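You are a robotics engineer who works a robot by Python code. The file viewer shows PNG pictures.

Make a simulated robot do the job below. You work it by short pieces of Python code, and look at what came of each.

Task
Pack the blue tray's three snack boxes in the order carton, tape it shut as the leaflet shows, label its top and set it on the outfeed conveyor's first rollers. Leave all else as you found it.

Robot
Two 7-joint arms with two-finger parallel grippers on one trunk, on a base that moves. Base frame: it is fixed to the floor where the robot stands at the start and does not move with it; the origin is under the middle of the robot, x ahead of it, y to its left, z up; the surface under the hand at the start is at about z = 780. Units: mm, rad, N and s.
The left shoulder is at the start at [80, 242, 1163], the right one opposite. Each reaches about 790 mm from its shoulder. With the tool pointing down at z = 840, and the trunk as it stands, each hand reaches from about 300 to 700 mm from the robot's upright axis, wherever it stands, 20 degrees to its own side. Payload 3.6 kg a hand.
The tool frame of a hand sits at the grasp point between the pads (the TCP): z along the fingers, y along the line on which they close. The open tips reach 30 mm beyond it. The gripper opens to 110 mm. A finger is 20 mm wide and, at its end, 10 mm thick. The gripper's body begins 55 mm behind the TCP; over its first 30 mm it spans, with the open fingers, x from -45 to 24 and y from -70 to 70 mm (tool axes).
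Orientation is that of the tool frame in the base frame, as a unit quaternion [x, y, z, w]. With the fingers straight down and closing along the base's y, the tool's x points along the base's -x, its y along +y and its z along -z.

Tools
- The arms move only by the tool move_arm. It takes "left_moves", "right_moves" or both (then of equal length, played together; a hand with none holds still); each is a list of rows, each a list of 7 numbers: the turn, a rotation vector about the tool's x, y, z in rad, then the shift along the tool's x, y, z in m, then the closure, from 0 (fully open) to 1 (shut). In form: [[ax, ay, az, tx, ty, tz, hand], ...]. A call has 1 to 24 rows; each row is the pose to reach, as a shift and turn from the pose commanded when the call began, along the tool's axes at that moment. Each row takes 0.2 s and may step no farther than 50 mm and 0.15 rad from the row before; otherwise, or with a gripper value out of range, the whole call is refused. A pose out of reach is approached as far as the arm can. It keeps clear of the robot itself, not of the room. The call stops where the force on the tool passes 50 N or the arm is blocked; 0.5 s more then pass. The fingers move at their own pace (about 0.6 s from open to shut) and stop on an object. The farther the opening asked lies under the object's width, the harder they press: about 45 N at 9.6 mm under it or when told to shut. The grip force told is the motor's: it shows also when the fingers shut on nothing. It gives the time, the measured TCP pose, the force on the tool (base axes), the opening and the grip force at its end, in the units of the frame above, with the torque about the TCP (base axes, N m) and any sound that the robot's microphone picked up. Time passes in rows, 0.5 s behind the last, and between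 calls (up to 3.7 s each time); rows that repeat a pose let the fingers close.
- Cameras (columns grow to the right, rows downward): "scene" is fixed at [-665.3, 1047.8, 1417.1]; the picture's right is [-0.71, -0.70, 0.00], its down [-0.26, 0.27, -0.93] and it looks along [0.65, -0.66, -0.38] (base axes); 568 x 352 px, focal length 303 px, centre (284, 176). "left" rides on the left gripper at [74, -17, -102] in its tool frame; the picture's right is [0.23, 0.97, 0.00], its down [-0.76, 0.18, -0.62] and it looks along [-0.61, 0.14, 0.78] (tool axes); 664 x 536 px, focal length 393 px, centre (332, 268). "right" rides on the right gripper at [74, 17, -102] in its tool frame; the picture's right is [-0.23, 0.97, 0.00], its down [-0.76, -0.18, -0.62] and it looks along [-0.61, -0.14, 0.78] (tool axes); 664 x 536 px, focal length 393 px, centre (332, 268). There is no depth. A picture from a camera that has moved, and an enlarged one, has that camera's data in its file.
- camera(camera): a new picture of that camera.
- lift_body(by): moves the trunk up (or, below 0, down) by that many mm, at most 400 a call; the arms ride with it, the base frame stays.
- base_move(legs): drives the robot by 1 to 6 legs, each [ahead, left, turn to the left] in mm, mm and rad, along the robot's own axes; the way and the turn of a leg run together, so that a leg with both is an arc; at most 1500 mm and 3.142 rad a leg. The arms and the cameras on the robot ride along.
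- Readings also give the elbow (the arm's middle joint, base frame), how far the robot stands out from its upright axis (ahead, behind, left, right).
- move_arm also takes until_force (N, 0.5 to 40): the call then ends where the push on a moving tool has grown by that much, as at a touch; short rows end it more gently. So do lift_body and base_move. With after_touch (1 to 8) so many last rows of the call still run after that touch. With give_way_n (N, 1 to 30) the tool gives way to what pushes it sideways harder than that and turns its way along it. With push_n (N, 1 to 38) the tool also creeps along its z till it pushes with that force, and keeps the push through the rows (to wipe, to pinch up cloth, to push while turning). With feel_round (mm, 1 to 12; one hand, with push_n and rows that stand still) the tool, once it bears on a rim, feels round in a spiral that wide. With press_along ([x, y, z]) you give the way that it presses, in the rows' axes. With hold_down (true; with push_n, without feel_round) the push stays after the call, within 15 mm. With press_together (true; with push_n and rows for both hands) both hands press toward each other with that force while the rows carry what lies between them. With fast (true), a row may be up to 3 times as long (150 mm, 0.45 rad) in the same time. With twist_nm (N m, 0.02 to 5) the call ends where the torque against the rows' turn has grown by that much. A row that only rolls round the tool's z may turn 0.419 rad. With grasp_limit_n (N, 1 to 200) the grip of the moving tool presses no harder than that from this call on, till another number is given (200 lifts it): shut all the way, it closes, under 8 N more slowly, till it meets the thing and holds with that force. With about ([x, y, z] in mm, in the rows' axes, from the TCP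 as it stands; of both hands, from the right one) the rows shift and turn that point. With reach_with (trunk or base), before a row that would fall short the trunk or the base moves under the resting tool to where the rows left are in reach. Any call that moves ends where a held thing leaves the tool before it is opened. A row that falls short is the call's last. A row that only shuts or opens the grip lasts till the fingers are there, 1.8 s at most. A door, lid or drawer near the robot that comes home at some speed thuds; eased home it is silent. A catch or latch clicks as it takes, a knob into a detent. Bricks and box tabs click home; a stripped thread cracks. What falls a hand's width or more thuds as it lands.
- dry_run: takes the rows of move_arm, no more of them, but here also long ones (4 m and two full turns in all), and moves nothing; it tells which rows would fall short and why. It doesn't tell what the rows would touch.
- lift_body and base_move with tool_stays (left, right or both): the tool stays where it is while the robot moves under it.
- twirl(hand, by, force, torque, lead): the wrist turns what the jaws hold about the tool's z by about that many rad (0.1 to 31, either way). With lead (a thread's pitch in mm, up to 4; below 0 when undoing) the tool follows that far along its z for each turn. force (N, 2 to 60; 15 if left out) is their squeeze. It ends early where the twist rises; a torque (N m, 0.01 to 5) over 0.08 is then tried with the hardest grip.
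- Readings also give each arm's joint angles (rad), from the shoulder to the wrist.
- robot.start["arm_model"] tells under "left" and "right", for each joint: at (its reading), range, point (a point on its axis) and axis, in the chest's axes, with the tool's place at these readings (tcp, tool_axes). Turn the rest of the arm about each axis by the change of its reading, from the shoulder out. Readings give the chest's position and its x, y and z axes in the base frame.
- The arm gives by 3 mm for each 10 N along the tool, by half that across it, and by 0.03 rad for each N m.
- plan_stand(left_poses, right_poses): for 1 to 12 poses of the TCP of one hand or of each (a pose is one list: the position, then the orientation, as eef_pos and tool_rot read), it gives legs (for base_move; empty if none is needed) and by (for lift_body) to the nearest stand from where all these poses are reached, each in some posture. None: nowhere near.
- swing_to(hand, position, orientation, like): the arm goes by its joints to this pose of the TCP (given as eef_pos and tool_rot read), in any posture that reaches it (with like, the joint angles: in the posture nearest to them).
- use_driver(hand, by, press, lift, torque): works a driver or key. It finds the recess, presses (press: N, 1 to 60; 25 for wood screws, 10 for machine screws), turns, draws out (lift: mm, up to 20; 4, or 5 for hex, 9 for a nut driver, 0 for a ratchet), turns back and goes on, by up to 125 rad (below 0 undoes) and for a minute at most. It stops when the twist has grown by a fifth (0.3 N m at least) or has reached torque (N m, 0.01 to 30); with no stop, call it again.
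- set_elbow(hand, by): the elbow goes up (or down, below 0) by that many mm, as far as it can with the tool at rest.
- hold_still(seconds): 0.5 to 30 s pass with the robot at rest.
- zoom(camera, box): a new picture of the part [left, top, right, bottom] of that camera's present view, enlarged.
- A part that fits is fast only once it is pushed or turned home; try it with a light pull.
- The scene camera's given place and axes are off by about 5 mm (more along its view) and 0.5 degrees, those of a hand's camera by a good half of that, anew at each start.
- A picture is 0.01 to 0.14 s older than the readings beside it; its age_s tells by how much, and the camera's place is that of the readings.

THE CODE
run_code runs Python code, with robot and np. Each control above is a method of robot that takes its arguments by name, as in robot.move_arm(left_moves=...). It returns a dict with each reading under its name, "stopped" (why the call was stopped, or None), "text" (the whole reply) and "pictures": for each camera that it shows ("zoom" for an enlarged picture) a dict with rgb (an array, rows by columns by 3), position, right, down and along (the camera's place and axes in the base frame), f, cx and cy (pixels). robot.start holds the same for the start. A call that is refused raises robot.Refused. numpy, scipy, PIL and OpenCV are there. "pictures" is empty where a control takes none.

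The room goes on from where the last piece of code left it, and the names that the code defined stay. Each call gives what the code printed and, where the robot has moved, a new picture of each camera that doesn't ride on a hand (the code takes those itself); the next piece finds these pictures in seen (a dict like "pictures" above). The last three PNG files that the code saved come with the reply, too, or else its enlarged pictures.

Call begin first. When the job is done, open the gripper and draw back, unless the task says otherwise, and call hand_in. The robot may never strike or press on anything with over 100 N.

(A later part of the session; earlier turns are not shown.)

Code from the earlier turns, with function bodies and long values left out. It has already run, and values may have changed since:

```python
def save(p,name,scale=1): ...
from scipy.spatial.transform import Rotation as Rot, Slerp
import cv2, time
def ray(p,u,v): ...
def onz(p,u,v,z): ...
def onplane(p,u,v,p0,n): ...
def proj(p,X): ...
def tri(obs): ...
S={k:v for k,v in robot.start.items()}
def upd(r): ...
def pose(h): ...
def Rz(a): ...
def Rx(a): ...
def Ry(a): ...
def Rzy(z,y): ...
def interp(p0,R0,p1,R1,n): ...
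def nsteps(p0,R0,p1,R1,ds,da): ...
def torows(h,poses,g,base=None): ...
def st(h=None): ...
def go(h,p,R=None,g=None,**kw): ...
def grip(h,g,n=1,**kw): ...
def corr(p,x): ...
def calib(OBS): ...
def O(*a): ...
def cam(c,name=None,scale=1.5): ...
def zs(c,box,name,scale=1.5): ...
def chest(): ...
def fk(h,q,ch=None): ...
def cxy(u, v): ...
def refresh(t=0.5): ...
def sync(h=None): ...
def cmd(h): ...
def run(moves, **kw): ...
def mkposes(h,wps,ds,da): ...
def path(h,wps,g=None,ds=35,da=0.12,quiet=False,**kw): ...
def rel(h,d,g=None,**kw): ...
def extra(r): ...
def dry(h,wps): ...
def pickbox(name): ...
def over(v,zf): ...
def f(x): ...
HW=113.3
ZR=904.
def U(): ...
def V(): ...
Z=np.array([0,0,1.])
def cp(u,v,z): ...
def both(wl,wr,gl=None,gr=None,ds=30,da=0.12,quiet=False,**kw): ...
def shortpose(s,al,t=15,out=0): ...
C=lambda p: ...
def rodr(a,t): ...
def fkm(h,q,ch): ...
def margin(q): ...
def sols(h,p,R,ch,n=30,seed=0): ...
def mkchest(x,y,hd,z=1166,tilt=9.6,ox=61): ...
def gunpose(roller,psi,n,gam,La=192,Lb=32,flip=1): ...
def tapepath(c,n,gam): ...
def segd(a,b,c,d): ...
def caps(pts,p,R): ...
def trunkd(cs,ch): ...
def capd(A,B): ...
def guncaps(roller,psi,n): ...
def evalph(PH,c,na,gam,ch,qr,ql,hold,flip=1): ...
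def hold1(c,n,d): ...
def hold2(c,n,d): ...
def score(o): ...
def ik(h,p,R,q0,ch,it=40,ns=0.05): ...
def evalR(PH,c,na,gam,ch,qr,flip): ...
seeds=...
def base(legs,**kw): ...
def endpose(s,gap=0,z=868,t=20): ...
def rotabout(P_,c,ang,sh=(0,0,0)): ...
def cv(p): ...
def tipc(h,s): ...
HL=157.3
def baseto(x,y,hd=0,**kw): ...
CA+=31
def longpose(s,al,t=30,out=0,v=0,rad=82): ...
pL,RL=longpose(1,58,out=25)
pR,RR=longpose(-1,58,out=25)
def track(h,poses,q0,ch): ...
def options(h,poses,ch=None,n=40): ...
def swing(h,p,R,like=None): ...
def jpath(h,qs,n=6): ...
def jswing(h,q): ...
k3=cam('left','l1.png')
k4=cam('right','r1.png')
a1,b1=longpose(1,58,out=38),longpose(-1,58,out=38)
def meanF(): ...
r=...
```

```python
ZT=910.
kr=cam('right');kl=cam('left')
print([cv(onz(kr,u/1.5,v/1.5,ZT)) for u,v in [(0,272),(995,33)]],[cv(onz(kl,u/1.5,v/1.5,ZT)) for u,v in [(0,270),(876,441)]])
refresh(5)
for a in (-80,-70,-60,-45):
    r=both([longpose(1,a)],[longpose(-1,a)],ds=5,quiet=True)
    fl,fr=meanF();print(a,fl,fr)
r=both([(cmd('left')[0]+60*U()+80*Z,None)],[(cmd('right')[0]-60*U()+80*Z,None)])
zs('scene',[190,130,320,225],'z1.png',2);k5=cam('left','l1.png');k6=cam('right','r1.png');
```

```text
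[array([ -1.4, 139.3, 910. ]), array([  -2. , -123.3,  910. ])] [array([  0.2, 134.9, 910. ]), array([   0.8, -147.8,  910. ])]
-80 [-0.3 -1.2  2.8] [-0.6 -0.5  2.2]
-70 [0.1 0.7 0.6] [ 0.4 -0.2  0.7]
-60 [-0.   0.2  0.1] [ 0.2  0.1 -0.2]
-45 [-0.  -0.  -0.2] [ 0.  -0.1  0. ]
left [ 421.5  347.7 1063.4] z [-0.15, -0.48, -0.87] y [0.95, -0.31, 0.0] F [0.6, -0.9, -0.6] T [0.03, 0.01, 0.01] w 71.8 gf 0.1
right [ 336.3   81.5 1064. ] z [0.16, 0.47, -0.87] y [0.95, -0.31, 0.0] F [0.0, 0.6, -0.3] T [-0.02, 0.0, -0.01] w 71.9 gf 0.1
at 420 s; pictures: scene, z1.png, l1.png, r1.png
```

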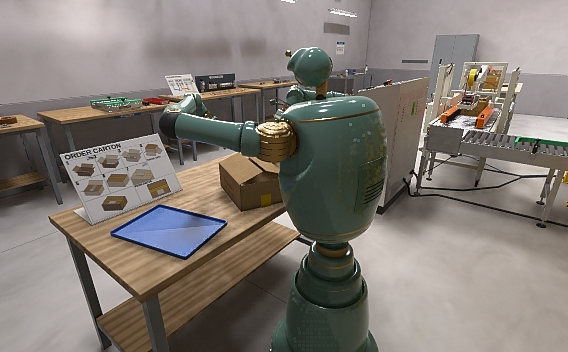

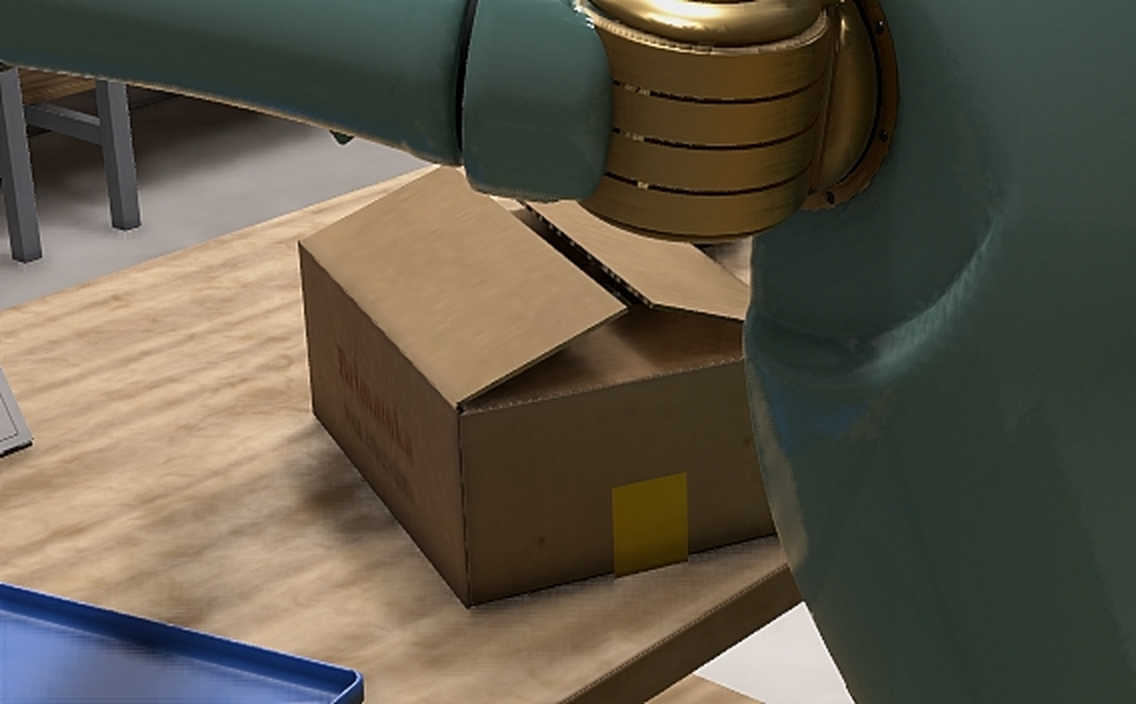

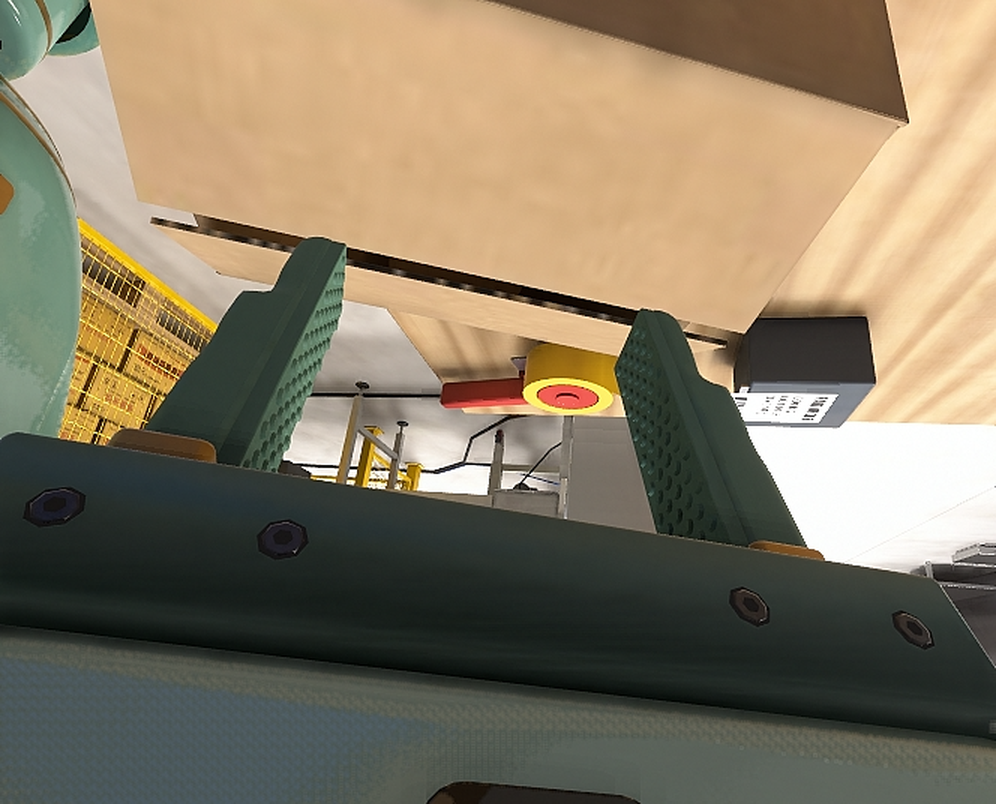

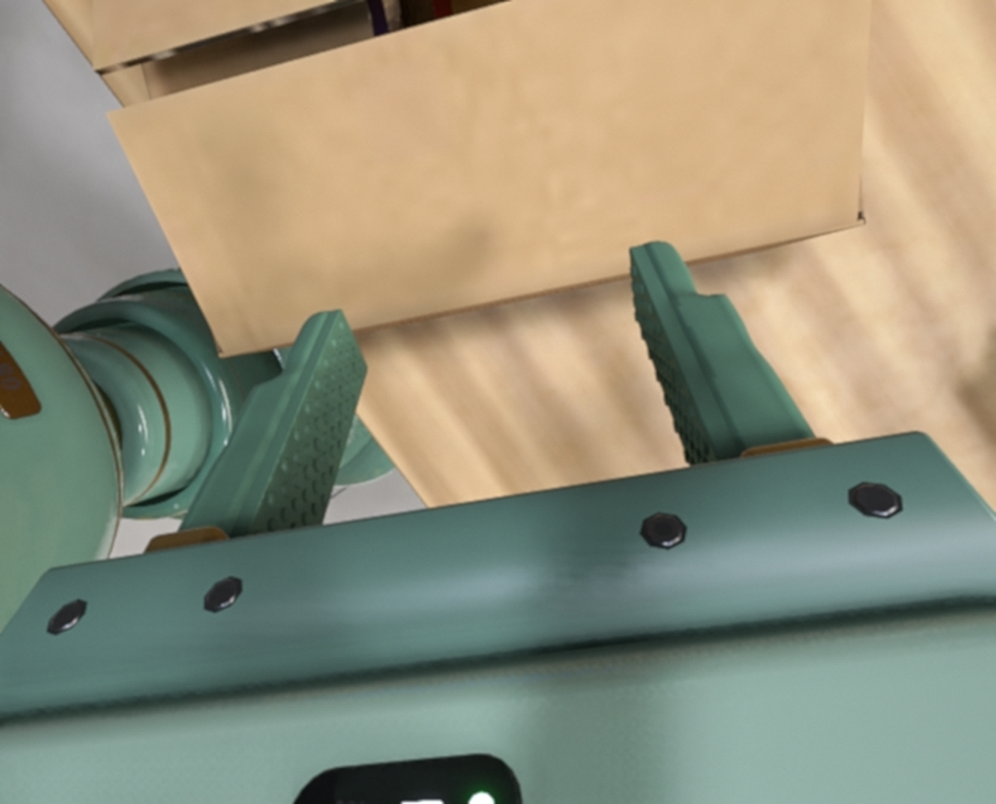

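```python
CC=cxy(-0.7,0);HL=158.5
def hold1p(v=122,t=20,fl=1,dz=0):
    t=np.radians(t);f=-np.cos(t)*Z-np.sin(t)*V()
    return cp(0,v,ZT+dz+10*np.sin(t))-30*f,Rzy(f,fl*U())
def hold2p(v=80,t=30,u=92,fl=1,dz=0,yaw=0):
    t=np.radians(t);f=Rz(yaw).apply(-np.cos(t)*Z-np.sin(t)*U())
    return cp(u,v,ZT+dz+10*np.sin(t))-30*f,Rzy(f,-fl*Rz(yaw).apply(V()))
def gp(v,z,ps,gam,flip): return gunpose(cp(0,v,z),ps,U(),gam,flip=flip)
PH1=[(-185,850,-25),(-170,905,-20),(-150,922,-10),(-80,922,0),(-20,922,0),(40,922,0)]
PH2=[(40,922,0),(90,922,25),(150,922,50),(170,905,62),(170,845,65),(177,845,40),(187,845,20)]
def stance(na,x,y):
    h=CA-na;p=CC-Rz(h).apply([x,y,0])[:2];return p[0],p[1],h
seedsL=[np.r_[1.9,0.6,-1.7,1.6,j5,j6,j7] for j5,j6 in ((-1.5,1.3),(1.5,-1.3)) for j7 in (-1.8,0,1.8)]
def bestL(P_,ch):
    b=[]
    for q0 in seedsL:
        q,e,pts=ik('left',*P_,q0,ch,it=50)
        if e<3: b.append((margin(q),q,caps(pts,*P_)))
    b.sort(key=lambda a:-a[0]);return b
def bestR(PH,ch,gam,flip):
    b=[]
    for q0 in seeds:
        q=q0;m=9;cs=[];qs=[];ok=True;jump=0
        for i,(v,z,ps) in enumerate(PH):
            P_=gp(v,z,ps,gam,flip);qn,e,pts=ik('right',*P_,q,ch,it=50 if i==0 else 25)
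            if e>4: ok=False;break
            if i: jump=max(jump,np.abs(qn-q).max())
            q=qn;m=min(m,margin(q));qs.append(q);cs.append((caps(pts,*P_),guncaps(cp(0,v,z),ps,U())))
        if ok: b.append((m,qs,cs,jump))
    b.sort(key=lambda a:-a[0]+0.2*a[3]);return b
t0=time.time()
for PH,HP,xs,ys in ((PH1,[hold1p()],(470,510,550),(-60,0,60)),(PH2,[hold2p(),hold2p(yaw=30),hold2p(v=110,t=40,yaw=30)],(660,700,740),(-80,-20,40))):
  res=[]
  for na in (50,60,70):
    for x in xs:
      for y in ys:
        ch=mkchest(*stance(na,x,y))
        R_=bestR(PH,ch,20,-1)
        if not R_: continue
        m,qs,cs,jump=R_[0]
        for ih,hp in enumerate(HP):
            L_=bestL(hp,ch)
            if not L_: continue
            ml,ql,CL=L_[0]
            aa=min(capd(a,CL) for a,g in cs);ga=min(capd(g,CL) for a,g in cs);tr=min(trunkd(a+g,ch) for a,g in cs)
            res.append((min(300*m,300*ml,aa,ga+40,tr),na,x,y,ih,round(m,2),round(ml,2),round(aa),round(ga),round(tr),round(jump,1),np.round(qs[0],1).tolist(),np.round(qs[4],1).tolist(),np.round(ql,1).tolist()))
  res.sort(key=lambda a:-a[0])
  for r_ in res[:6]: print(round(r_[0]),*r_[1:])
  print()
print(time.time()-t0)
```

```text
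71 50 510 -60 0 0.27 0.34 74 31 128 0.5 [1.3, 0.4, -0.6, 0.6, 2.3, -1.4, -0.5] [1.2, 0.8, -0.8, 2.1, 1.3, -1.0, 0.5] [1.8, 0.4, -1.8, 2.2, 1.6, -1.4, 1.5]
70 50 510 0 0 0.33 0.23 74 31 126 0.5 [1.3, 0.4, -0.7, 0.8, 2.3, -1.2, -0.4] [1.4, 0.7, -1.1, 2.0, 1.1, -0.9, 0.8] [1.8, 0.7, -1.8, 2.3, 1.6, -1.4, 1.4]
60 60 470 -60 0 0.2 0.22 74 31 98 0.6 [1.5, 0.4, -1.0, 0.3, -1.3, 1.5, 1.6] [0.9, 0.5, -0.4, 2.1, -2.3, 1.4, 2.7] [1.9, 0.3, -1.8, 2.3, 1.6, -1.5, 2.0]
50 50 510 60 0 0.43 0.17 74 31 123 0.7 [1.3, 0.4, -0.9, 0.8, 2.3, -1.0, -0.4] [1.6, 0.6, -1.3, 2.0, 1.0, -0.9, 1.0] [1.8, 0.9, -1.8, 2.3, 1.6, -1.4, 1.2]
35 50 470 -60 0 0.12 0.21 74 31 135 0.5 [1.2, 0.6, -0.6, 1.0, 2.3, -1.2, -0.4] [1.2, 0.9, -0.9, 2.2, 1.3, -1.0, 0.7] [1.8, 0.4, -1.8, 2.3, 1.6, -1.5, 1.7]
29 50 470 0 0 0.18 0.1 74 31 121 0.5 [1.7, 0.7, -1.9, 1.1, -0.2, 0.7, 1.8] [2.2, 0.7, -2.1, 2.2, 0.5, -0.5, 1.7] [1.8, 0.7, -1.8, 2.4, 1.5, -1.4, 1.6]

61 70 740 -20 1 0.3 0.34 61 40 96 1.1 [1.6, 0.1, -0.9, 0.5, 2.3, -1.2, -0.8] [0.9, 0.4, -1.4, 2.1, -0.1, -0.8, 0.1] [1.7, 0.1, -1.8, 0.4, -1.3, 1.5, 1.5]
61 70 740 40 1 0.28 0.37 61 40 74 1.2 [1.7, -0.1, -0.9, 0.3, 2.3, -1.2, -0.8] [1.0, 0.2, -1.5, 2.0, -0.1, -0.9, 0.3] [1.7, 0.2, -1.7, 0.4, -1.4, 1.5, 1.4]
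58 60 700 40 2 0.36 0.71 58 38 59 0.8 [1.4, 0.2, -0.9, 1.1, 1.7, -0.9, -0.2] [1.1, -0.0, -1.7, 1.8, -0.0, -1.4, 0.7] [1.6, 0.5, -1.7, 0.7, -1.3, 1.5, 1.2]
58 70 740 -20 2 0.3 0.82 58 46 96 1.1 [1.6, 0.1, -0.9, 0.5, 2.3, -1.2, -0.8] [0.9, 0.4, -1.4, 2.1, -0.1, -0.8, 0.1] [1.6, 0.4, -1.6, 0.9, -1.3, 1.3, 1.6]
58 70 740 40 2 0.28 0.8 58 46 74 1.2 [1.7, -0.1, -0.9, 0.3, 2.3, -1.2, -0.8] [1.0, 0.2, -1.5, 2.0, -0.1, -0.9, 0.3] [1.7, 0.5, -1.7, 0.8, -1.2, 1.3, 1.5]
55 70 740 -80 2 0.18 0.7 58 46 101 1.1 [1.6, 0.2, -0.8, 0.6, 2.3, -1.3, -0.7] [0.7, 0.6, -1.1, 2.2, 0.1, -0.7, -0.2] [1.6, 0.3, -1.6, 0.8, -1.3, 1.2, 1.7]

15.724018812179565
at 420 s; pictures: none, as the robot has not moved
```

```python
GA=17.3;ga_=Rz(GA).apply([1,0,0]);gb_=Rz(GA).apply([0,1,0]);GROLL=np.array([538,-225.5,809.])
GAM=20
def pickpose(dz=0,La=192,gam=None):
    g=np.radians(GAM if gam is None else gam)
    return GROLL-La*ga_+32*gb_+[0,0,dz],Rzy(-np.cos(g)*Z+np.sin(g)*ga_,-gb_)
print(pickpose()[0],pickpose()[1].as_matrix()[:,0].tolist())
print(stance(52,510,-30),stance(65,720,10))
ch=mkchest(*stance(52,510,-30))
def dense(W,ds=60,da=0.25):
    out=[W[0]]
    for a,b in zip(W[:-1],W[1:]): out+=interp(*a,*b,nsteps(*a,*b,ds,da))
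    return out
W=dense([pickpose(120),pickpose(),pickpose(150),gp(-200,1000,-10,GAM,-1)]+[gp(*w,GAM,-1) for w in PH1])
op=options('right',W,ch)
```

```text
[ 345.2 -252.   809. ] [0.8971816779084327, 0.2794409747780342, 0.3420201433256686]
(np.float64(-110.27561191482584), np.float64(65.81604058505673), 20.049999999999997) (np.float64(-334.22860516549594), np.float64(114.18872887811376), 7.049999999999997)
0 m 0.02 err 0.1 ez 946 td 91 [1.11, 1.98, -1.34, 2.38, -2.15, 1.0, 0.35] [0.86, 0.25, -0.45, 2.21, -2.84, 1.62, 2.77] [  79.3 -439.1 1226.5]
1 m 0.02 err 0.1 ez 946 td 91 [1.9, 2.0, -1.91, 2.38, -2.31, 1.39, 0.09] [0.86, 0.25, -0.45, 2.21, -2.84, 1.62, 2.77] [  54.  -446.  1135.9]
2 m 0.00 err 47.4 ez 1044 td 122 [-0.7, 1.0, 0.9, 2.38, -2.53, 1.77, -0.18] [-0.85, 2.46, 0.99, 2.21, 0.32, -0.48, 1.9] [  45.4 -426.7 1051.5]
3 m 0.00 err 601.0 ez 1166 td 88 [-0.14, 2.51, -0.75, 2.38, 2.61, 0.16, 2.69] [-1.15, 2.57, 2.57, 0.03, 2.86, 2.86, -0.39] [ 204.3 -289.5 1385.5]
4 m 0.00 err 152.8 ez 1093 td -3 [2.12, -0.08, 2.05, 2.38, 1.51, 1.44, -2.72] [2.52, -0.4, 2.57, 1.99, 1.26, 2.13, 0.04] [ 325.1   11.8 1150.2]
5 m 0.00 err 152.8 ez 1094 td -3 [2.27, 0.01, 2.15, 2.38, 1.56, 1.22, -2.72] [2.52, -0.4, 2.57, 1.99, 1.26, 2.13, 0.04] [ 317.6  -64.  1306.5]
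6 m 0.00 err 799.7 ez 900 td 49 [2.97, 0.6, 2.39, 2.38, 2.42, 0.19, 2.89] [2.97, 2.57, 2.57, 2.51, 2.86, 0.68, 2.96] [ 210.6 -280.1 1387.3]
7 m 0.00 err 105.3 ez 984 td 106 [-0.57, 0.93, 0.84, 2.38, 1.74, -1.9, -2.21] [-0.68, 2.57, 0.79, 2.21, 2.86, 0.47, -1.0] [  45.8 -415.8 1026.1]
8 m 0.00 err 650.0 ez 900 td 34 [2.24, -0.01, 2.13, 2.38, -0.89, -1.26, 1.12] [2.97, 2.57, 2.57, 2.51, 2.86, 0.52, -3.0] [ 323.   -46.  1284.8]
9 m 0.00 err 703.2 ez 1093 td 34 [1.52, -0.25, 1.64, 2.38, -0.2, -2.27, 1.93] [2.97, 1.24, 2.57, 2.51, -1.67, -0.67, 2.99] [ 314.2   15.9 1093. ]
at 420 s; pictures: none, as the robot has not moved
```

```python
ch=chest()
ST1=stance(52,510,-30);ch1=mkchest(*ST1)
def torobot(P_,st_from,st_to):
    # same pose relative to the robot, at another stance
    R=Rz(st_to[2]-st_from[2]);return R.apply(P_[0]-[st_from[0],st_from[1],0])+[st_to[0],st_to[1],0],R*P_[1]
def here(): x,y,h=S['robot x, y, heading'];return (x,y,np.degrees(h))
up=torobot(gp(-150,1010,-5,GAM,-1),ST1,here());print(up[0])
W=dense([pickpose(120),pickpose(),pickpose(130),up]+[torobot(gp(*w,GAM,-1),ST1,here()) for w in [(-200,1000,-20)]+PH1])
op=options('right',W,ch,n=50)
print(S['right_joint angles'])
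for o in op[:3]:
    print();print(np.round(np.array(o[4])[::3],1))
```

```text
[ 565.8   66.8 1198.5]
0 m 0.30 err 0.2 ez 1112 td 126 [1.95, 1.58, -1.98, 1.91, -1.99, 1.23, -0.29] [2.22, 0.71, -2.08, 2.2, 0.41, -0.49, 1.77] [   6.8 -339.8 1160.3]
1 m 0.10 err 0.2 ez 921 td 100 [0.29, 0.81, 0.33, 1.91, 1.81, -2.3, -2.52] [1.08, 0.55, -0.76, 2.2, 1.19, -1.25, 0.73] [  33.1 -259.   962.1]
2 m 0.02 err 0.2 ez 947 td 90 [1.36, 1.58, -1.38, 1.91, -1.99, 1.22, -0.29] [0.85, 0.25, -0.45, 2.2, -2.84, 1.61, 2.76] [   7.1 -339.8 1161.8]
3 m 0.00 err 50.9 ez 1048 td 122 [0.03, 1.33, 0.13, 1.91, -2.25, 1.54, -0.44] [-0.85, 2.46, 0.98, 2.2, 0.29, -0.48, 1.93] [   0.3 -331.8 1093.5]
4 m 0.00 err 601.7 ez 1185 td 65 [-0.33, 2.3, -0.32, 1.91, 2.52, -0.33, 2.79] [-1.15, 2.57, 2.57, 0.03, 2.86, 2.86, -0.39] [  99.7 -265.  1331.5]
5 m 0.00 err 152.8 ez 1131 td -1 [2.12, -0.06, 2.15, 1.91, 1.33, 1.31, -2.51] [2.5, -0.4, 2.57, 1.98, 1.27, 2.13, 0.04] [ 274.2  -32.  1270. ]
6 m 0.00 err 108.2 ez 1149 td 108 [-0.56, 1.55, 0.54, 1.91, 1.82, -1.24, -2.75] [-0.7, 2.57, 0.79, 2.2, 2.85, 0.48, -1.01] [   6.2 -339.8 1157.4]
7 m 0.00 err 55.8 ez 881 td -2 [0.42, 0.56, 0.46, 1.91, 2.63, 2.78, -1.65] [0.69, -0.4, -0.05, 2.2, 2.81, 2.23, 1.87] [  70.5 -202.9  923.4]
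8 m 0.00 err 721.0 ez 903 td 37 [1.65, -0.23, 1.67, 1.91, -0.47, -1.99, 1.81] [2.97, 2.57, 2.57, 2.51, 2.86, 0.52, -3.0] [ 287.1   16.6 1135.3]
9 m 0.00 err 50.9 ez 1157 td 122 [-0.56, 1.55, 0.55, 1.91, -2.0, 1.24, -0.3] [-0.85, 2.46, 0.98, 2.2, 0.29, -0.48, 1.93] [   6.3 -339.8 1157.5]
10 m 0.00 err 50.9 ez 1202 td 122 [-0.1, 1.83, -0.14, 1.91, -1.7, 0.88, -0.19] [-0.85, 2.46, 0.98, 2.2, 0.29, -0.48, 1.93] [  29.2 -329.6 1233.8]
11 m 0.00 err 721.0 ez 903 td 37 [2.15, -0.04, 2.17, 1.91, -1.11, -1.27, 1.35] [2.97, 2.57, 2.57, 2.51, 2.86, 0.52, -3.0] [ 271.5  -37.2 1277.3]
12 m 0.00 err 311.3 ez 1213 td 99 [-0.46, 2.57, -0.45, 1.91, -2.45, -0.31, 1.63] [-0.85, 2.46, 0.98, 2.2, 0.29, -0.48, 1.93] [ 151.  -207.1 1357. ]
[1.785, 0.962, -1.403, 2.164, -1.826, 1.429, -0.443]

[[ 2.   1.6 -2.   1.9 -2.   1.2 -0.3]
 [ 1.7  1.5 -1.9  1.8 -2.   0.9 -0.2]
 [ 1.8  1.5 -1.8  1.8 -1.9  1.4 -0.2]
 [ 1.9  1.2 -1.7  1.6 -1.6  1.6  0.3]
 [ 1.8  1.  -1.5  1.4 -1.3  1.5  0.9]
 [ 1.8  0.9 -1.5  1.4 -1.1  1.1  1.8]
 [ 1.9  0.7 -1.5  1.1 -0.9  0.9  2.2]
 [ 1.6  0.5 -1.4  0.6 -0.8  1.1  1.9]
 [ 1.6  0.6 -1.5  1.  -0.8  0.9  2. ]
 [ 2.2  0.8 -2.2  1.8 -0.5 -0.   2.4]]

[[ 0.3  0.8  0.3  1.9  1.8 -2.3 -2.5]
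 [ 0.1  0.9  0.2  1.8  1.6 -1.8 -2.8]
 [ 0.5  1.   0.1  1.8  2.  -2.2 -2.2]
 [ 1.   1.  -0.4  1.6  2.4 -2.2 -1.5]
 [ 1.2  0.8 -0.5  1.4  2.4 -2.  -0.9]
 [ 1.3  0.6 -0.5  1.4  2.1 -1.6 -0.4]
 [ 1.4  0.5 -0.5  1.1  2.  -1.4 -0. ]
 [ 1.4  0.4 -0.5  0.6  2.1 -1.4 -0.4]
 [ 1.3  0.4 -0.5  1.   2.  -1.3 -0.2]
 [ 1.1  0.6 -0.6  1.8  1.5 -1.1  0.2]]

[[ 1.4  1.6 -1.4  1.9 -2.   1.2 -0.3]
 [ 1.3  1.5 -1.5  1.8 -2.   1.  -0.2]
 [ 1.4  1.5 -1.3  1.8 -1.9  1.4 -0.2]
 [ 1.5  1.2 -1.2  1.6 -1.8  1.7  0.3]
 [ 1.5  1.  -1.1  1.4 -1.6  1.6  1. ]
 [ 1.5  0.8 -0.9  1.4 -1.5  1.3  1.9]
 [ 1.6  0.6 -0.9  1.1 -1.6  1.1  2.4]
 [ 1.5  0.4 -0.9  0.6 -1.4  1.3  2. ]
 [ 1.4  0.6 -0.9  1.  -1.4  1.1  2.2]
 [ 1.   0.4 -0.4  1.8 -2.4  1.3  2.6]]
at 420 s; pictures: none, as the robot has not moved
```

```python
GAM=28;LA=200
sync()
pp,Rp=pickpose(7,LA)
zt_=Rp.as_matrix()[:,2]
r=path('right',[([320,-100,1060],None),(pp+[0,0,140],Rp)],g=0.45)
r=path('right',[(pp+[0,0,75],Rp)],g=0.45)
sync()
h3=cam('right','r1.png')
print(proj(h3,[GROLL-165*ga_+b*gb_+[0,0,16] for b in (23,41)]+[GROLL-292*ga_+b*gb_+[0,0,16] for b in (23,41)])*1.5)
print(S['right_joint angles'],S['right_elbow'])
zs('scene',[270,120,360,190],'z1.png',2);
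```

```text
right [ 338.7 -254.7  954.9] z [0.45, 0.14, -0.88] y [0.3, -0.95, -0.0] F [1.4, 0.3, 0.9] T [0.01, 0.01, -0.02] w 61.0 gf 0.1
right [ 338.6 -256.1  890.8] z [0.45, 0.14, -0.88] y [0.3, -0.95, -0.0] F [-0.5, 0.1, -0.4] T [-0.03, -0.02, -0.01] w 61.0 gf 0.1
[[516.3 235.7]
 [460.8 247.5]
 [583.5 601.6]
 [533.2 607.7]]
[1.395, 1.637, -1.602, 1.932, -1.918, 0.85, -0.201] [-11.5, -336.9, 1161.1]
at 426 s; pictures: scene, r1.png, z1.png
```

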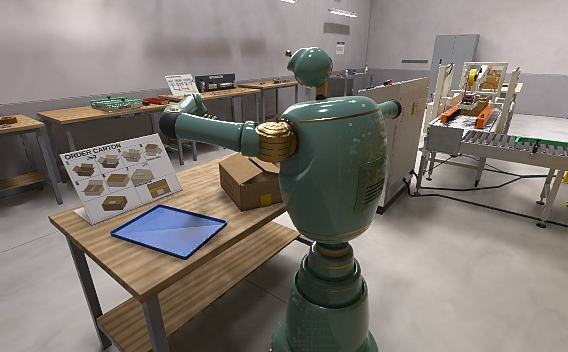

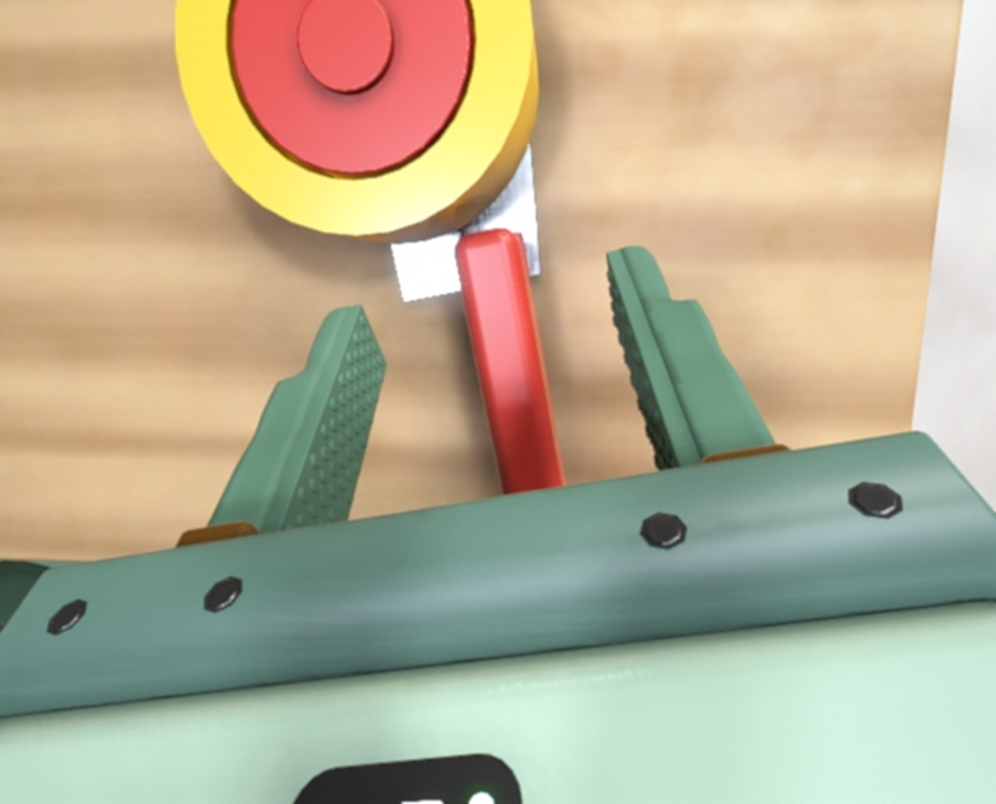

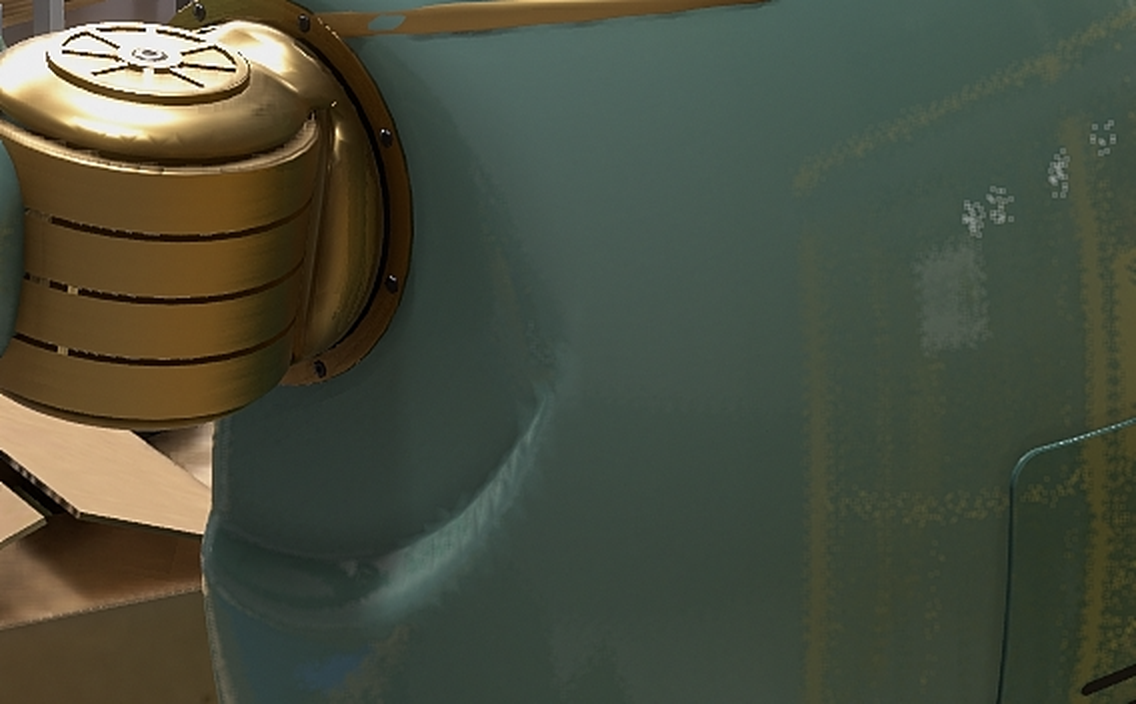

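```python
r=go('right',pp+[0,0,25],Rp,quiet=True)
r=go('right',pp,Rp,until_force=4,ds=5)
if not r['bad']:
    grip('right',1.0,n=3,grasp_limit_n=200)
    refresh(1);st('right')
    GRIP0=pose('right');gref0=cam('right','r1.png')
    r=rel('right',[0,0,15],ds=3)
    r=refresh(2);print(r['right_mean force']);st('right')
    gref1=cam('right','r2.png')
```

```text
right [ 337.1 -252.9  815.7] z [0.45, 0.14, -0.88] y [0.3, -0.96, -0.0] F [-0.1, -0.1, -0.9] T [-0.01, 0.0, 0.0] w 61.0 gf 0.1
right [ 337.1 -252.6  816. ] z [0.45, 0.14, -0.88] y [0.29, -0.96, -0.0] F [0.9, -1.1, 1.6] T [0.11, -0.13, -0.15] w 21.8 gf 45.3
right [ 336.5 -252.7  816.5] z [0.44, 0.14, -0.88] y [0.29, -0.96, -0.0] F [-1.1, -0.2, 3.0] T [0.03, 0.18, 0.08] w 21.8 gf 45.0
right [ 337.6 -252.6  831.1] z [0.44, 0.14, -0.88] y [0.29, -0.96, -0.01] F [-0.4, -0.4, -4.6] T [-0.18, 0.32, 0.0] w 21.8 gf 45.7
[0.01, 0.0, -4.25]
right [ 337.5 -252.8  830.9] z [0.44, 0.14, -0.88] y [0.29, -0.96, -0.0] F [0.0, -0.3, -4.6] T [-0.18, 0.3, -0.01] w 21.8 gf 44.7
at 437 s; pictures: scene, r1.png, r2.png
```

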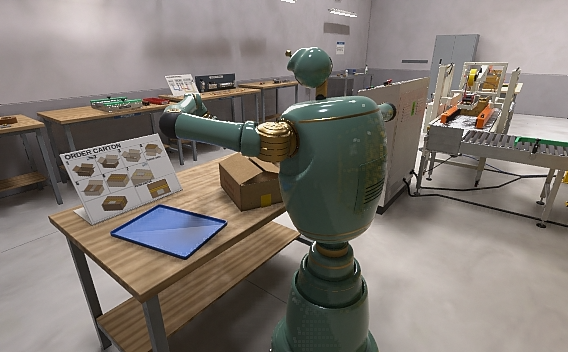

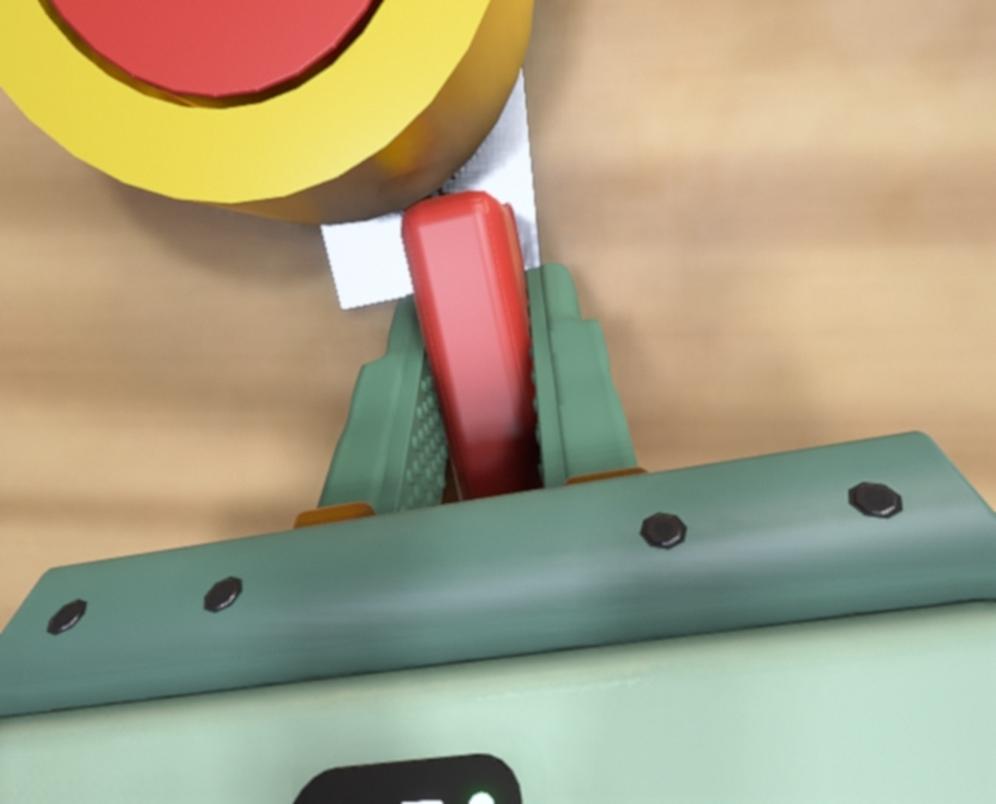

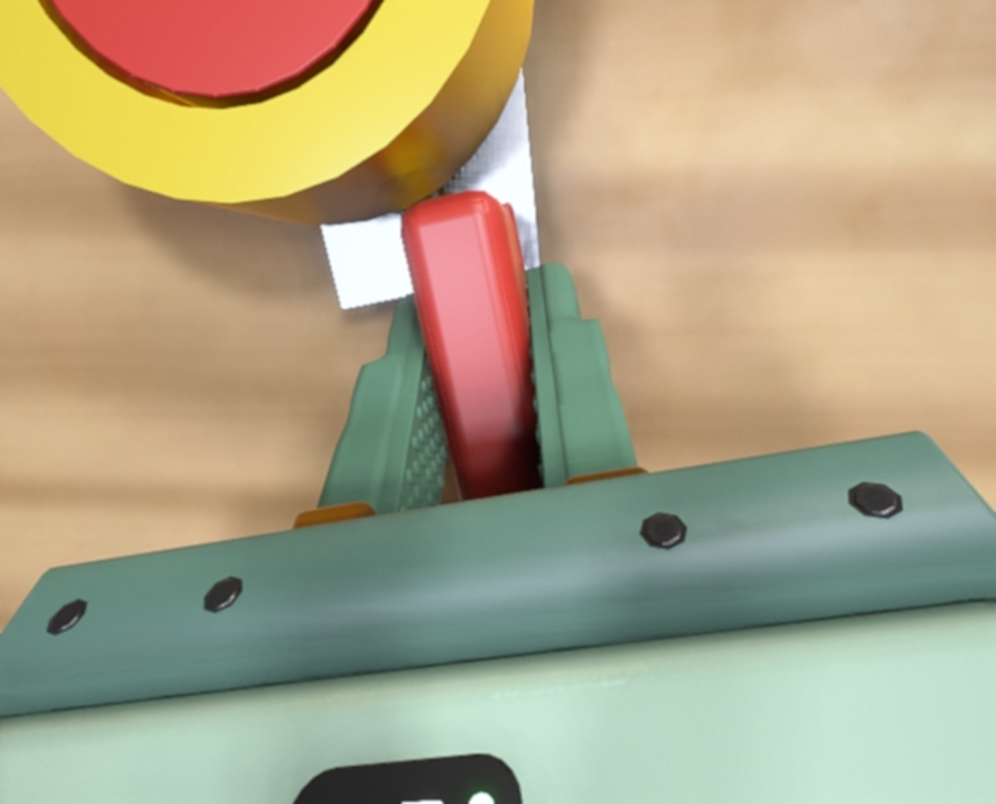

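```python
RG0=Rot.from_matrix(np.c_[ga_,gb_,Z])
TG=dict(p=GRIP0[1].inv().apply(GROLL-GRIP0[0]),R=GRIP0[1].inv()*RG0);print(TG['p'])
def gunR(psi,n=None):
    n=U() if n is None else n;d=np.cross(Z,n);ps=np.radians(psi)
    hd=np.cos(ps)*Z+np.sin(ps)*d;b=-(np.cos(ps)*d-np.sin(ps)*Z)
    return Rot.from_matrix(np.c_[-hd,b,-n])
def toolfor(o,RG):
    R=RG*TG['R'].inv();return np.array(o,float)-R.apply(TG['p']),R
def G(v,z,psi,u=0): return toolfor(cp(u,v,z),gunR(psi))
def gunnow(P_=None):
    p,R=P_ or pose('right');return p+R.apply(TG['p']),R*TG['R']
def gst(P_=None):
    o,RG=gunnow(P_);M=Rz(-CA).as_matrix()@RG.as_matrix()
    return cv(o),round(np.degrees(np.arctan2(-M[1,0],-M[2,0])),1),np.round(np.degrees(M[1:,2]),1)
r=rel('right',[0,0,150],ds=20)
up=toolfor([500,-40,1020],gunR(0,Rz(50).apply([1,0,0])));print(up[0])
dry('right',[up])
r=go('right',*up,ds=25,da=0.08)
print(S['right_joint angles'],S['right_elbow'])
cam('right','r2.png');
```

```text
[174.1  33.3 100. ]
right [ 336.2 -254.   982.4] z [0.44, 0.14, -0.88] y [0.29, -0.96, -0.0] F [0.1, -0.4, -3.3] T [-0.15, 0.34, -0.01] w 21.8 gf 44.7
[ 521.2  -67.6 1220.5]
every row is in reach
right [ 522.1  -66.  1220.5] z [0.57, 0.68, -0.47] y [-0.76, 0.65, 0.0] F [1.0, -0.1, -5.0] T [0.04, 0.11, 0.0] w 21.8 gf 44.9
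[1.71, 1.011, -1.066, 1.457, -1.539, 1.236, 2.354] [167.9, -278.3, 1180.5]
at 450 s; pictures: scene, r2.png
```

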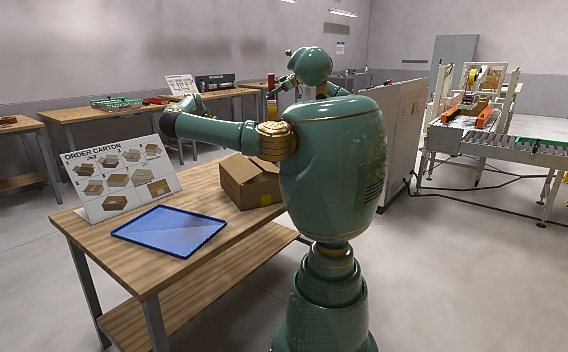

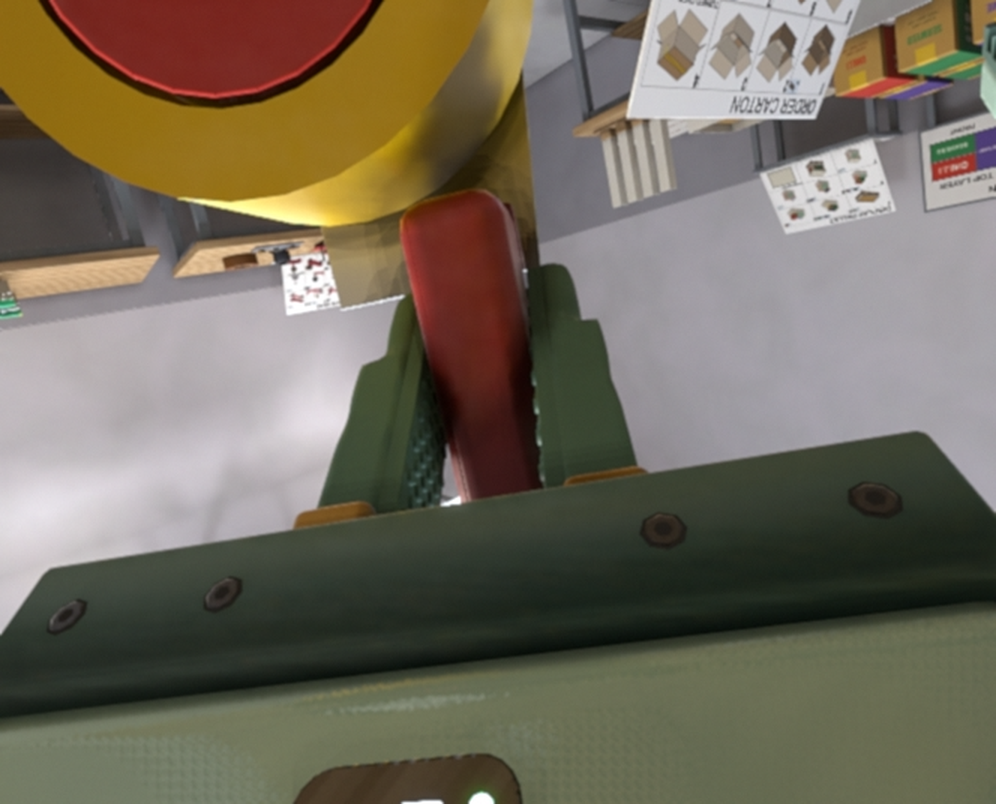

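```python
def gp(v,z,ps,gam=None,flip=None): return G(v,z,ps)
seeds=[np.r_[1.4,0.5,-1.0,1.2,j5,j6,j7] for j5,j6,j7 in ((2.2,-1.2,-0.3),(1.2,-1,0.6))]
PH1=[(-185,850,-20),(-170,905,-15),(-150,922,-5),(-80,922,0),(-20,922,0),(30,922,0)]
PH2=[(30,922,0),(90,922,25),(150,922,50),(170,905,60),(170,845,62),(177,845,40),(187,845,20)]
for PH,HP,xs,ys in ((PH1,[hold1p(t=15),hold1p(t=25)],(480,500,520),(-80,-40,0,40)),(PH2,[hold2p(v=110,t=40,yaw=30),hold2p(v=110,t=30,yaw=20)],(700,730,760),(-60,-20,20,60))):
  res=[]
  for na in ((44,50,56) if PH is PH1 else (56,63,70)):
    for x in xs:
      for y in ys:
        ch=mkchest(*stance(na,x,y))
        R_=bestR(PH,ch,20,-1)
        if not R_: continue
        m,qs,cs,jump=R_[0]
        for ih,hp in enumerate(HP):
            L_=[l for l in bestL(hp,ch) if l[1][5]>0]
            if not L_: continue
            ml,ql,CL=L_[0]
            aa=min(capd(a,CL) for a,g in cs);ga=min(capd(g,CL) for a,g in cs);tr=min(trunkd(a+g,ch) for a,g in cs)
            res.append((min(300*m,300*ml,aa+20,ga+60,tr),na,x,y,ih,round(m,2),round(ml,2),round(aa),round(ga),round(tr),round(jump,1),np.round(qs[0],1).tolist(),np.round(qs[4],1).tolist(),np.round(ql,1).tolist()))
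  res.sort(key=lambda a:-a[0])
  for r_ in res[:6]: print(round(r_[0]),*r_[1:])
  print()
```

```text
102 50 520 -80 1 0.35 0.35 106 42 129 0.5 [1.5, 0.4, -0.7, 0.5, 2.3, -1.5, -0.5] [1.3, 0.9, -0.9, 2.0, 1.6, -1.1, 0.5] [2.0, 0.3, -2.0, 2.2, -2.3, 1.1, -2.2]
93 50 520 -80 0 0.35 0.49 73 41 129 0.5 [1.5, 0.4, -0.7, 0.5, 2.3, -1.5, -0.5] [1.3, 0.9, -0.9, 2.0, 1.6, -1.1, 0.5] [2.0, 0.3, -2.0, 2.0, -2.0, 1.2, -2.4]
93 44 520 -40 0 0.33 0.41 73 41 139 0.4 [1.3, 0.6, -0.8, 1.0, 2.2, -1.2, -0.2] [1.4, 0.8, -1.1, 2.1, 1.3, -1.1, 0.8] [2.0, 0.4, -2.0, 2.1, -2.0, 1.1, -2.6]
93 50 520 -40 0 0.37 0.4 73 41 129 0.4 [1.4, 0.5, -0.8, 0.7, 2.2, -1.4, -0.4] [1.4, 0.8, -1.0, 2.0, 1.5, -1.1, 0.6] [2.0, 0.4, -2.0, 2.1, -2.1, 1.2, -2.4]
93 50 520 0 0 0.41 0.33 73 41 127 0.4 [1.4, 0.4, -0.8, 0.8, 2.2, -1.3, -0.3] [1.5, 0.7, -1.1, 2.0, 1.4, -1.1, 0.7] [2.0, 0.6, -2.0, 2.2, -2.1, 1.2, -2.5]
93 44 520 0 0 0.38 0.34 73 41 136 0.4 [1.3, 0.6, -0.8, 1.1, 2.1, -1.1, -0.2] [1.5, 0.7, -1.1, 2.0, 1.3, -1.2, 1.0] [2.1, 0.6, -2.1, 2.2, -2.0, 1.1, -2.7]

67 63 730 60 0 0.32 0.41 68 13 67 1.0 [1.7, -0.0, -1.1, 0.6, 2.1, -1.0, -0.5] [1.3, -0.1, -1.7, 1.8, 0.2, -1.5, 0.8] [1.6, 0.4, -1.7, 0.4, -1.3, 1.6, 1.1]
60 70 730 -20 0 0.21 0.87 68 46 60 1.3 [1.7, 0.1, -0.8, 0.5, 2.2, -1.4, -0.6] [1.0, 0.4, -1.5, 2.2, 0.1, -1.2, 0.4] [1.6, 0.5, -1.6, 1.0, -1.3, 1.2, 1.7]
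60 70 730 -20 1 0.21 0.7 68 45 60 1.3 [1.7, 0.1, -0.8, 0.5, 2.2, -1.4, -0.6] [1.0, 0.4, -1.5, 2.2, 0.1, -1.2, 0.4] [1.7, 0.3, -1.7, 0.7, -1.4, 1.5, 1.5]
60 63 730 20 0 0.46 0.51 68 43 60 1.0 [1.6, 0.1, -1.0, 0.7, 2.0, -1.1, -0.4] [1.3, 0.1, -1.7, 1.9, 0.2, -1.5, 0.8] [1.7, 0.3, -1.7, 0.5, -1.2, 1.5, 1.2]
59 63 730 -60 0 0.25 0.54 68 46 59 1.0 [1.6, 0.3, -0.9, 0.8, 2.0, -1.3, -0.4] [1.1, 0.3, -1.6, 2.2, 0.1, -1.4, 0.5] [1.6, 0.2, -1.7, 0.6, -1.2, 1.4, 1.4]
57 70 730 20 0 0.28 0.92 68 46 57 1.3 [1.7, -0.0, -1.0, 0.3, 2.3, -1.3, -0.7] [1.2, 0.2, -1.7, 2.1, 0.1, -1.3, 0.7] [1.6, 0.5, -1.6, 1.0, -1.3, 1.3, 1.6]
at 450 s; pictures: none, as the robot has not moved
```

```python
ch=chest();qa=np.array(S['right_joint angles'])
q2,e,_=ik('right',*cmd('right'),np.r_[qa[:4],1.9,-1.2,0.0],ch,it=60);print(np.round(q2,2).tolist(),e)
def gpath(qs,n=2):
    for a,b in zip(qs[:-1],qs[1:]):
        for t in np.linspace(0,1,n,endpoint=False):
            q=a+(b-a)*t;p,T,pts,_=fkm('right',q,ch);o,RG=gunnow((p,Rot.from_matrix(T)))
            print(np.round(q[4:],2).tolist(),p,np.round(T[:,2],1).tolist(),'roller',o,'nose',np.round(RG.as_matrix()[:,0],1).tolist())
def fitq7(q,want=-Z):
    best=None
    for j7 in np.arange(-2.9,2.91,0.05):
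        qq=np.r_[q[:6],j7];p,T,_,_=fkm('right',qq,ch);o,RG=gunnow((p,Rot.from_matrix(T)));s_=RG.as_matrix()[:,0]@want
        if best is None or s_>best[0]: best=(s_,qq)
    return best[1]
WP=[fitq7(np.r_[qa[:4],j5,j6]) for j5,j6 in ((-1.2,0.75),(-0.7,0.35),(-0.4,-0.35),(0.3,-0.4),(0.9,-0.55),(1.4,-0.85))]+[q2]
gpath([qa]+WP)
```

```text
[1.67, 1.0, -1.01, 1.46, 2.26, -1.26, -0.08] 0.0006795446225198693
[-1.54, 1.24, 2.35] [ 521.3  -68.2 1221.6] [0.6, 0.7, -0.5] roller [ 500.5  -40.7 1021. ] nose [0.0, -0.0, -1.0]
[-1.37, 0.99, 2.38] [ 534.4  -59.9 1259.1] [0.6, 0.7, -0.3] roller [ 543.5   -1.4 1064.5] nose [0.1, 0.2, -1.0]
[-1.2, 0.75, 2.4] [ 545.   -60.8 1298.6] [0.7, 0.7, -0.1] roller [ 582.1   28.  1119.4] nose [0.3, 0.3, -0.9]
[-0.95, 0.55, 2.27] [ 546.4  -64.3 1336.3] [0.7, 0.7, 0.1] roller [ 610.5   46.  1177.7] nose [0.4, 0.4, -0.8]
[-0.7, 0.35, 2.15] [ 550.7  -79.7 1368. ] [0.7, 0.6, 0.3] roller [ 639.4   44.7 1233.6] nose [0.5, 0.5, -0.7]
[-0.55, 0.0, 2.02] [ 565.9 -126.3 1397.7] [0.8, 0.4, 0.5] roller [ 707.4  -28.6 1288.9] nose [0.8, 0.3, -0.6]
[-0.4, -0.35, 1.9] [ 571.1 -181.  1413.9] [0.8, 0.1, 0.5] roller [ 745.9 -130.7 1322.8] nose [0.9, 0.1, -0.5]
[-0.05, -0.38, 1.57] [ 581.4 -185.7 1396.9] [0.9, 0.1, 0.5] roller [ 747.2 -139.8 1288.2] nose [0.8, 0.1, -0.6]
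[0.3, -0.4, 1.25] [ 590.1 -183.5 1377. ] [0.9, 0.1, 0.4] roller [ 742.2 -138.8 1249.5] nose [0.7, 0.1, -0.7]
[0.6, -0.48, 1.02] [ 596.9 -183.  1355. ] [1.0, 0.1, 0.2] roller [ 732.2 -136.8 1210.2] nose [0.7, 0.1, -0.7]
[0.9, -0.55, 0.8] [ 600.4 -174.7 1330.9] [1.0, 0.1, 0.1] roller [ 713.9 -124.8 1169.5] nose [0.6, 0.1, -0.8]
[1.15, -0.7, 0.65] [ 600.7 -170.  1299.5] [1.0, 0.1, -0.1] roller [ 685.3 -123.2 1120.5] nose [0.4, 0.1, -0.9]
[1.4, -0.85, 0.5] [ 594.  -157.1 1268.5] [1.0, 0.2, -0.2] roller [ 645.5 -113.9 1076.5] nose [0.3, 0.0, -1.0]
[1.83, -1.06, 0.21] [ 566.9 -114.9 1233.6] [0.8, 0.4, -0.4] roller [ 571.9  -77.3 1033.7] nose [0.1, 0.0, -1.0]
at 450 s; pictures: none, as the robot has not moved
```

```python
for w in WP:
    if not jswing('right',w): break
cam('right','r2.png');
```

```text
right [ 545.3  -60.5 1299.7] z [0.69, 0.72, -0.06] y [-0.72, 0.7, 0.01] F [0.2, 0.6, -4.3] T [-0.07, 0.18, -0.05] w 21.8 gf 45.0
[1.728, 1.012, -1.066, 1.456, -1.21, 0.764, 2.414] [169.7, -278.4, 1175.1]
joint err 0.02 pos err 1
right [ 552.7  -79.2 1358.6] z [0.73, 0.62, 0.3] y [-0.65, 0.76, 0.03] F [0.9, -0.2, -4.1] T [-0.13, 0.28, 0.03] w 21.8 gf 45.4
[1.728, 1.018, -1.093, 1.457, -0.663, 0.344, 2.128] [167.6, -275.9, 1171.7]
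joint err 0.04 pos err 2
right [ 575.8 -180.3 1404.9] z [0.84, 0.08, 0.54] y [-0.1, 0.99, 0.0] F [0.0, 0.3, -4.3] T [0.03, 0.32, 0.0] w 21.8 gf 45.0
[1.789, 1.033, -1.203, 1.456, -0.492, -0.38, 2.08] [161.1, -281.0, 1187.7]
joint err 0.18 pos err 2
right [ 592.  -182.9 1371.9] z [0.93, 0.07, 0.35] y [-0.07, 1.0, 0.0] F [0.1, 0.5, -3.2] T [0.06, 0.25, -0.03] w 21.8 gf 45.3
[1.813, 1.035, -1.22, 1.459, 0.199, -0.394, 1.426] [161.2, -280.2, 1188.0]
joint err 0.18 pos err 1
right [ 601.4 -174.9 1325.1] z [0.99, 0.12, 0.11] y [-0.12, 0.99, 0.02] F [-0.6, -0.1, -4.2] T [0.06, 0.23, -0.03] w 21.8 gf 45.2
[1.754, 1.028, -1.154, 1.457, 0.86, -0.51, 0.86] [165.2, -277.6, 1185.2]
joint err 0.09 pos err 1
right [ 594.3 -155.4 1270.8] z [0.95, 0.21, -0.22] y [-0.21, 0.98, -0.01] F [-0.4, 0.6, -3.7] T [0.01, 0.09, -0.01] w 21.8 gf 45.1
[1.758, 1.021, -1.115, 1.457, 1.415, -0.838, 0.504] [166.5, -275.0, 1182.9]
joint err 0.05 pos err 1
right [ 522.1  -65.4 1214.1] z [0.57, 0.68, -0.46] y [-0.76, 0.65, 0.0] F [0.3, 1.0, -4.3] T [0.07, 0.09, 0.01] w 21.8 gf 45.2
[1.672, 1.011, -1.042, 1.47, 2.265, -1.223, -0.103] [168.4, -276.5, 1175.4]
joint err 0.04 pos err 1
at 467 s; pictures: scene, r2.png
```

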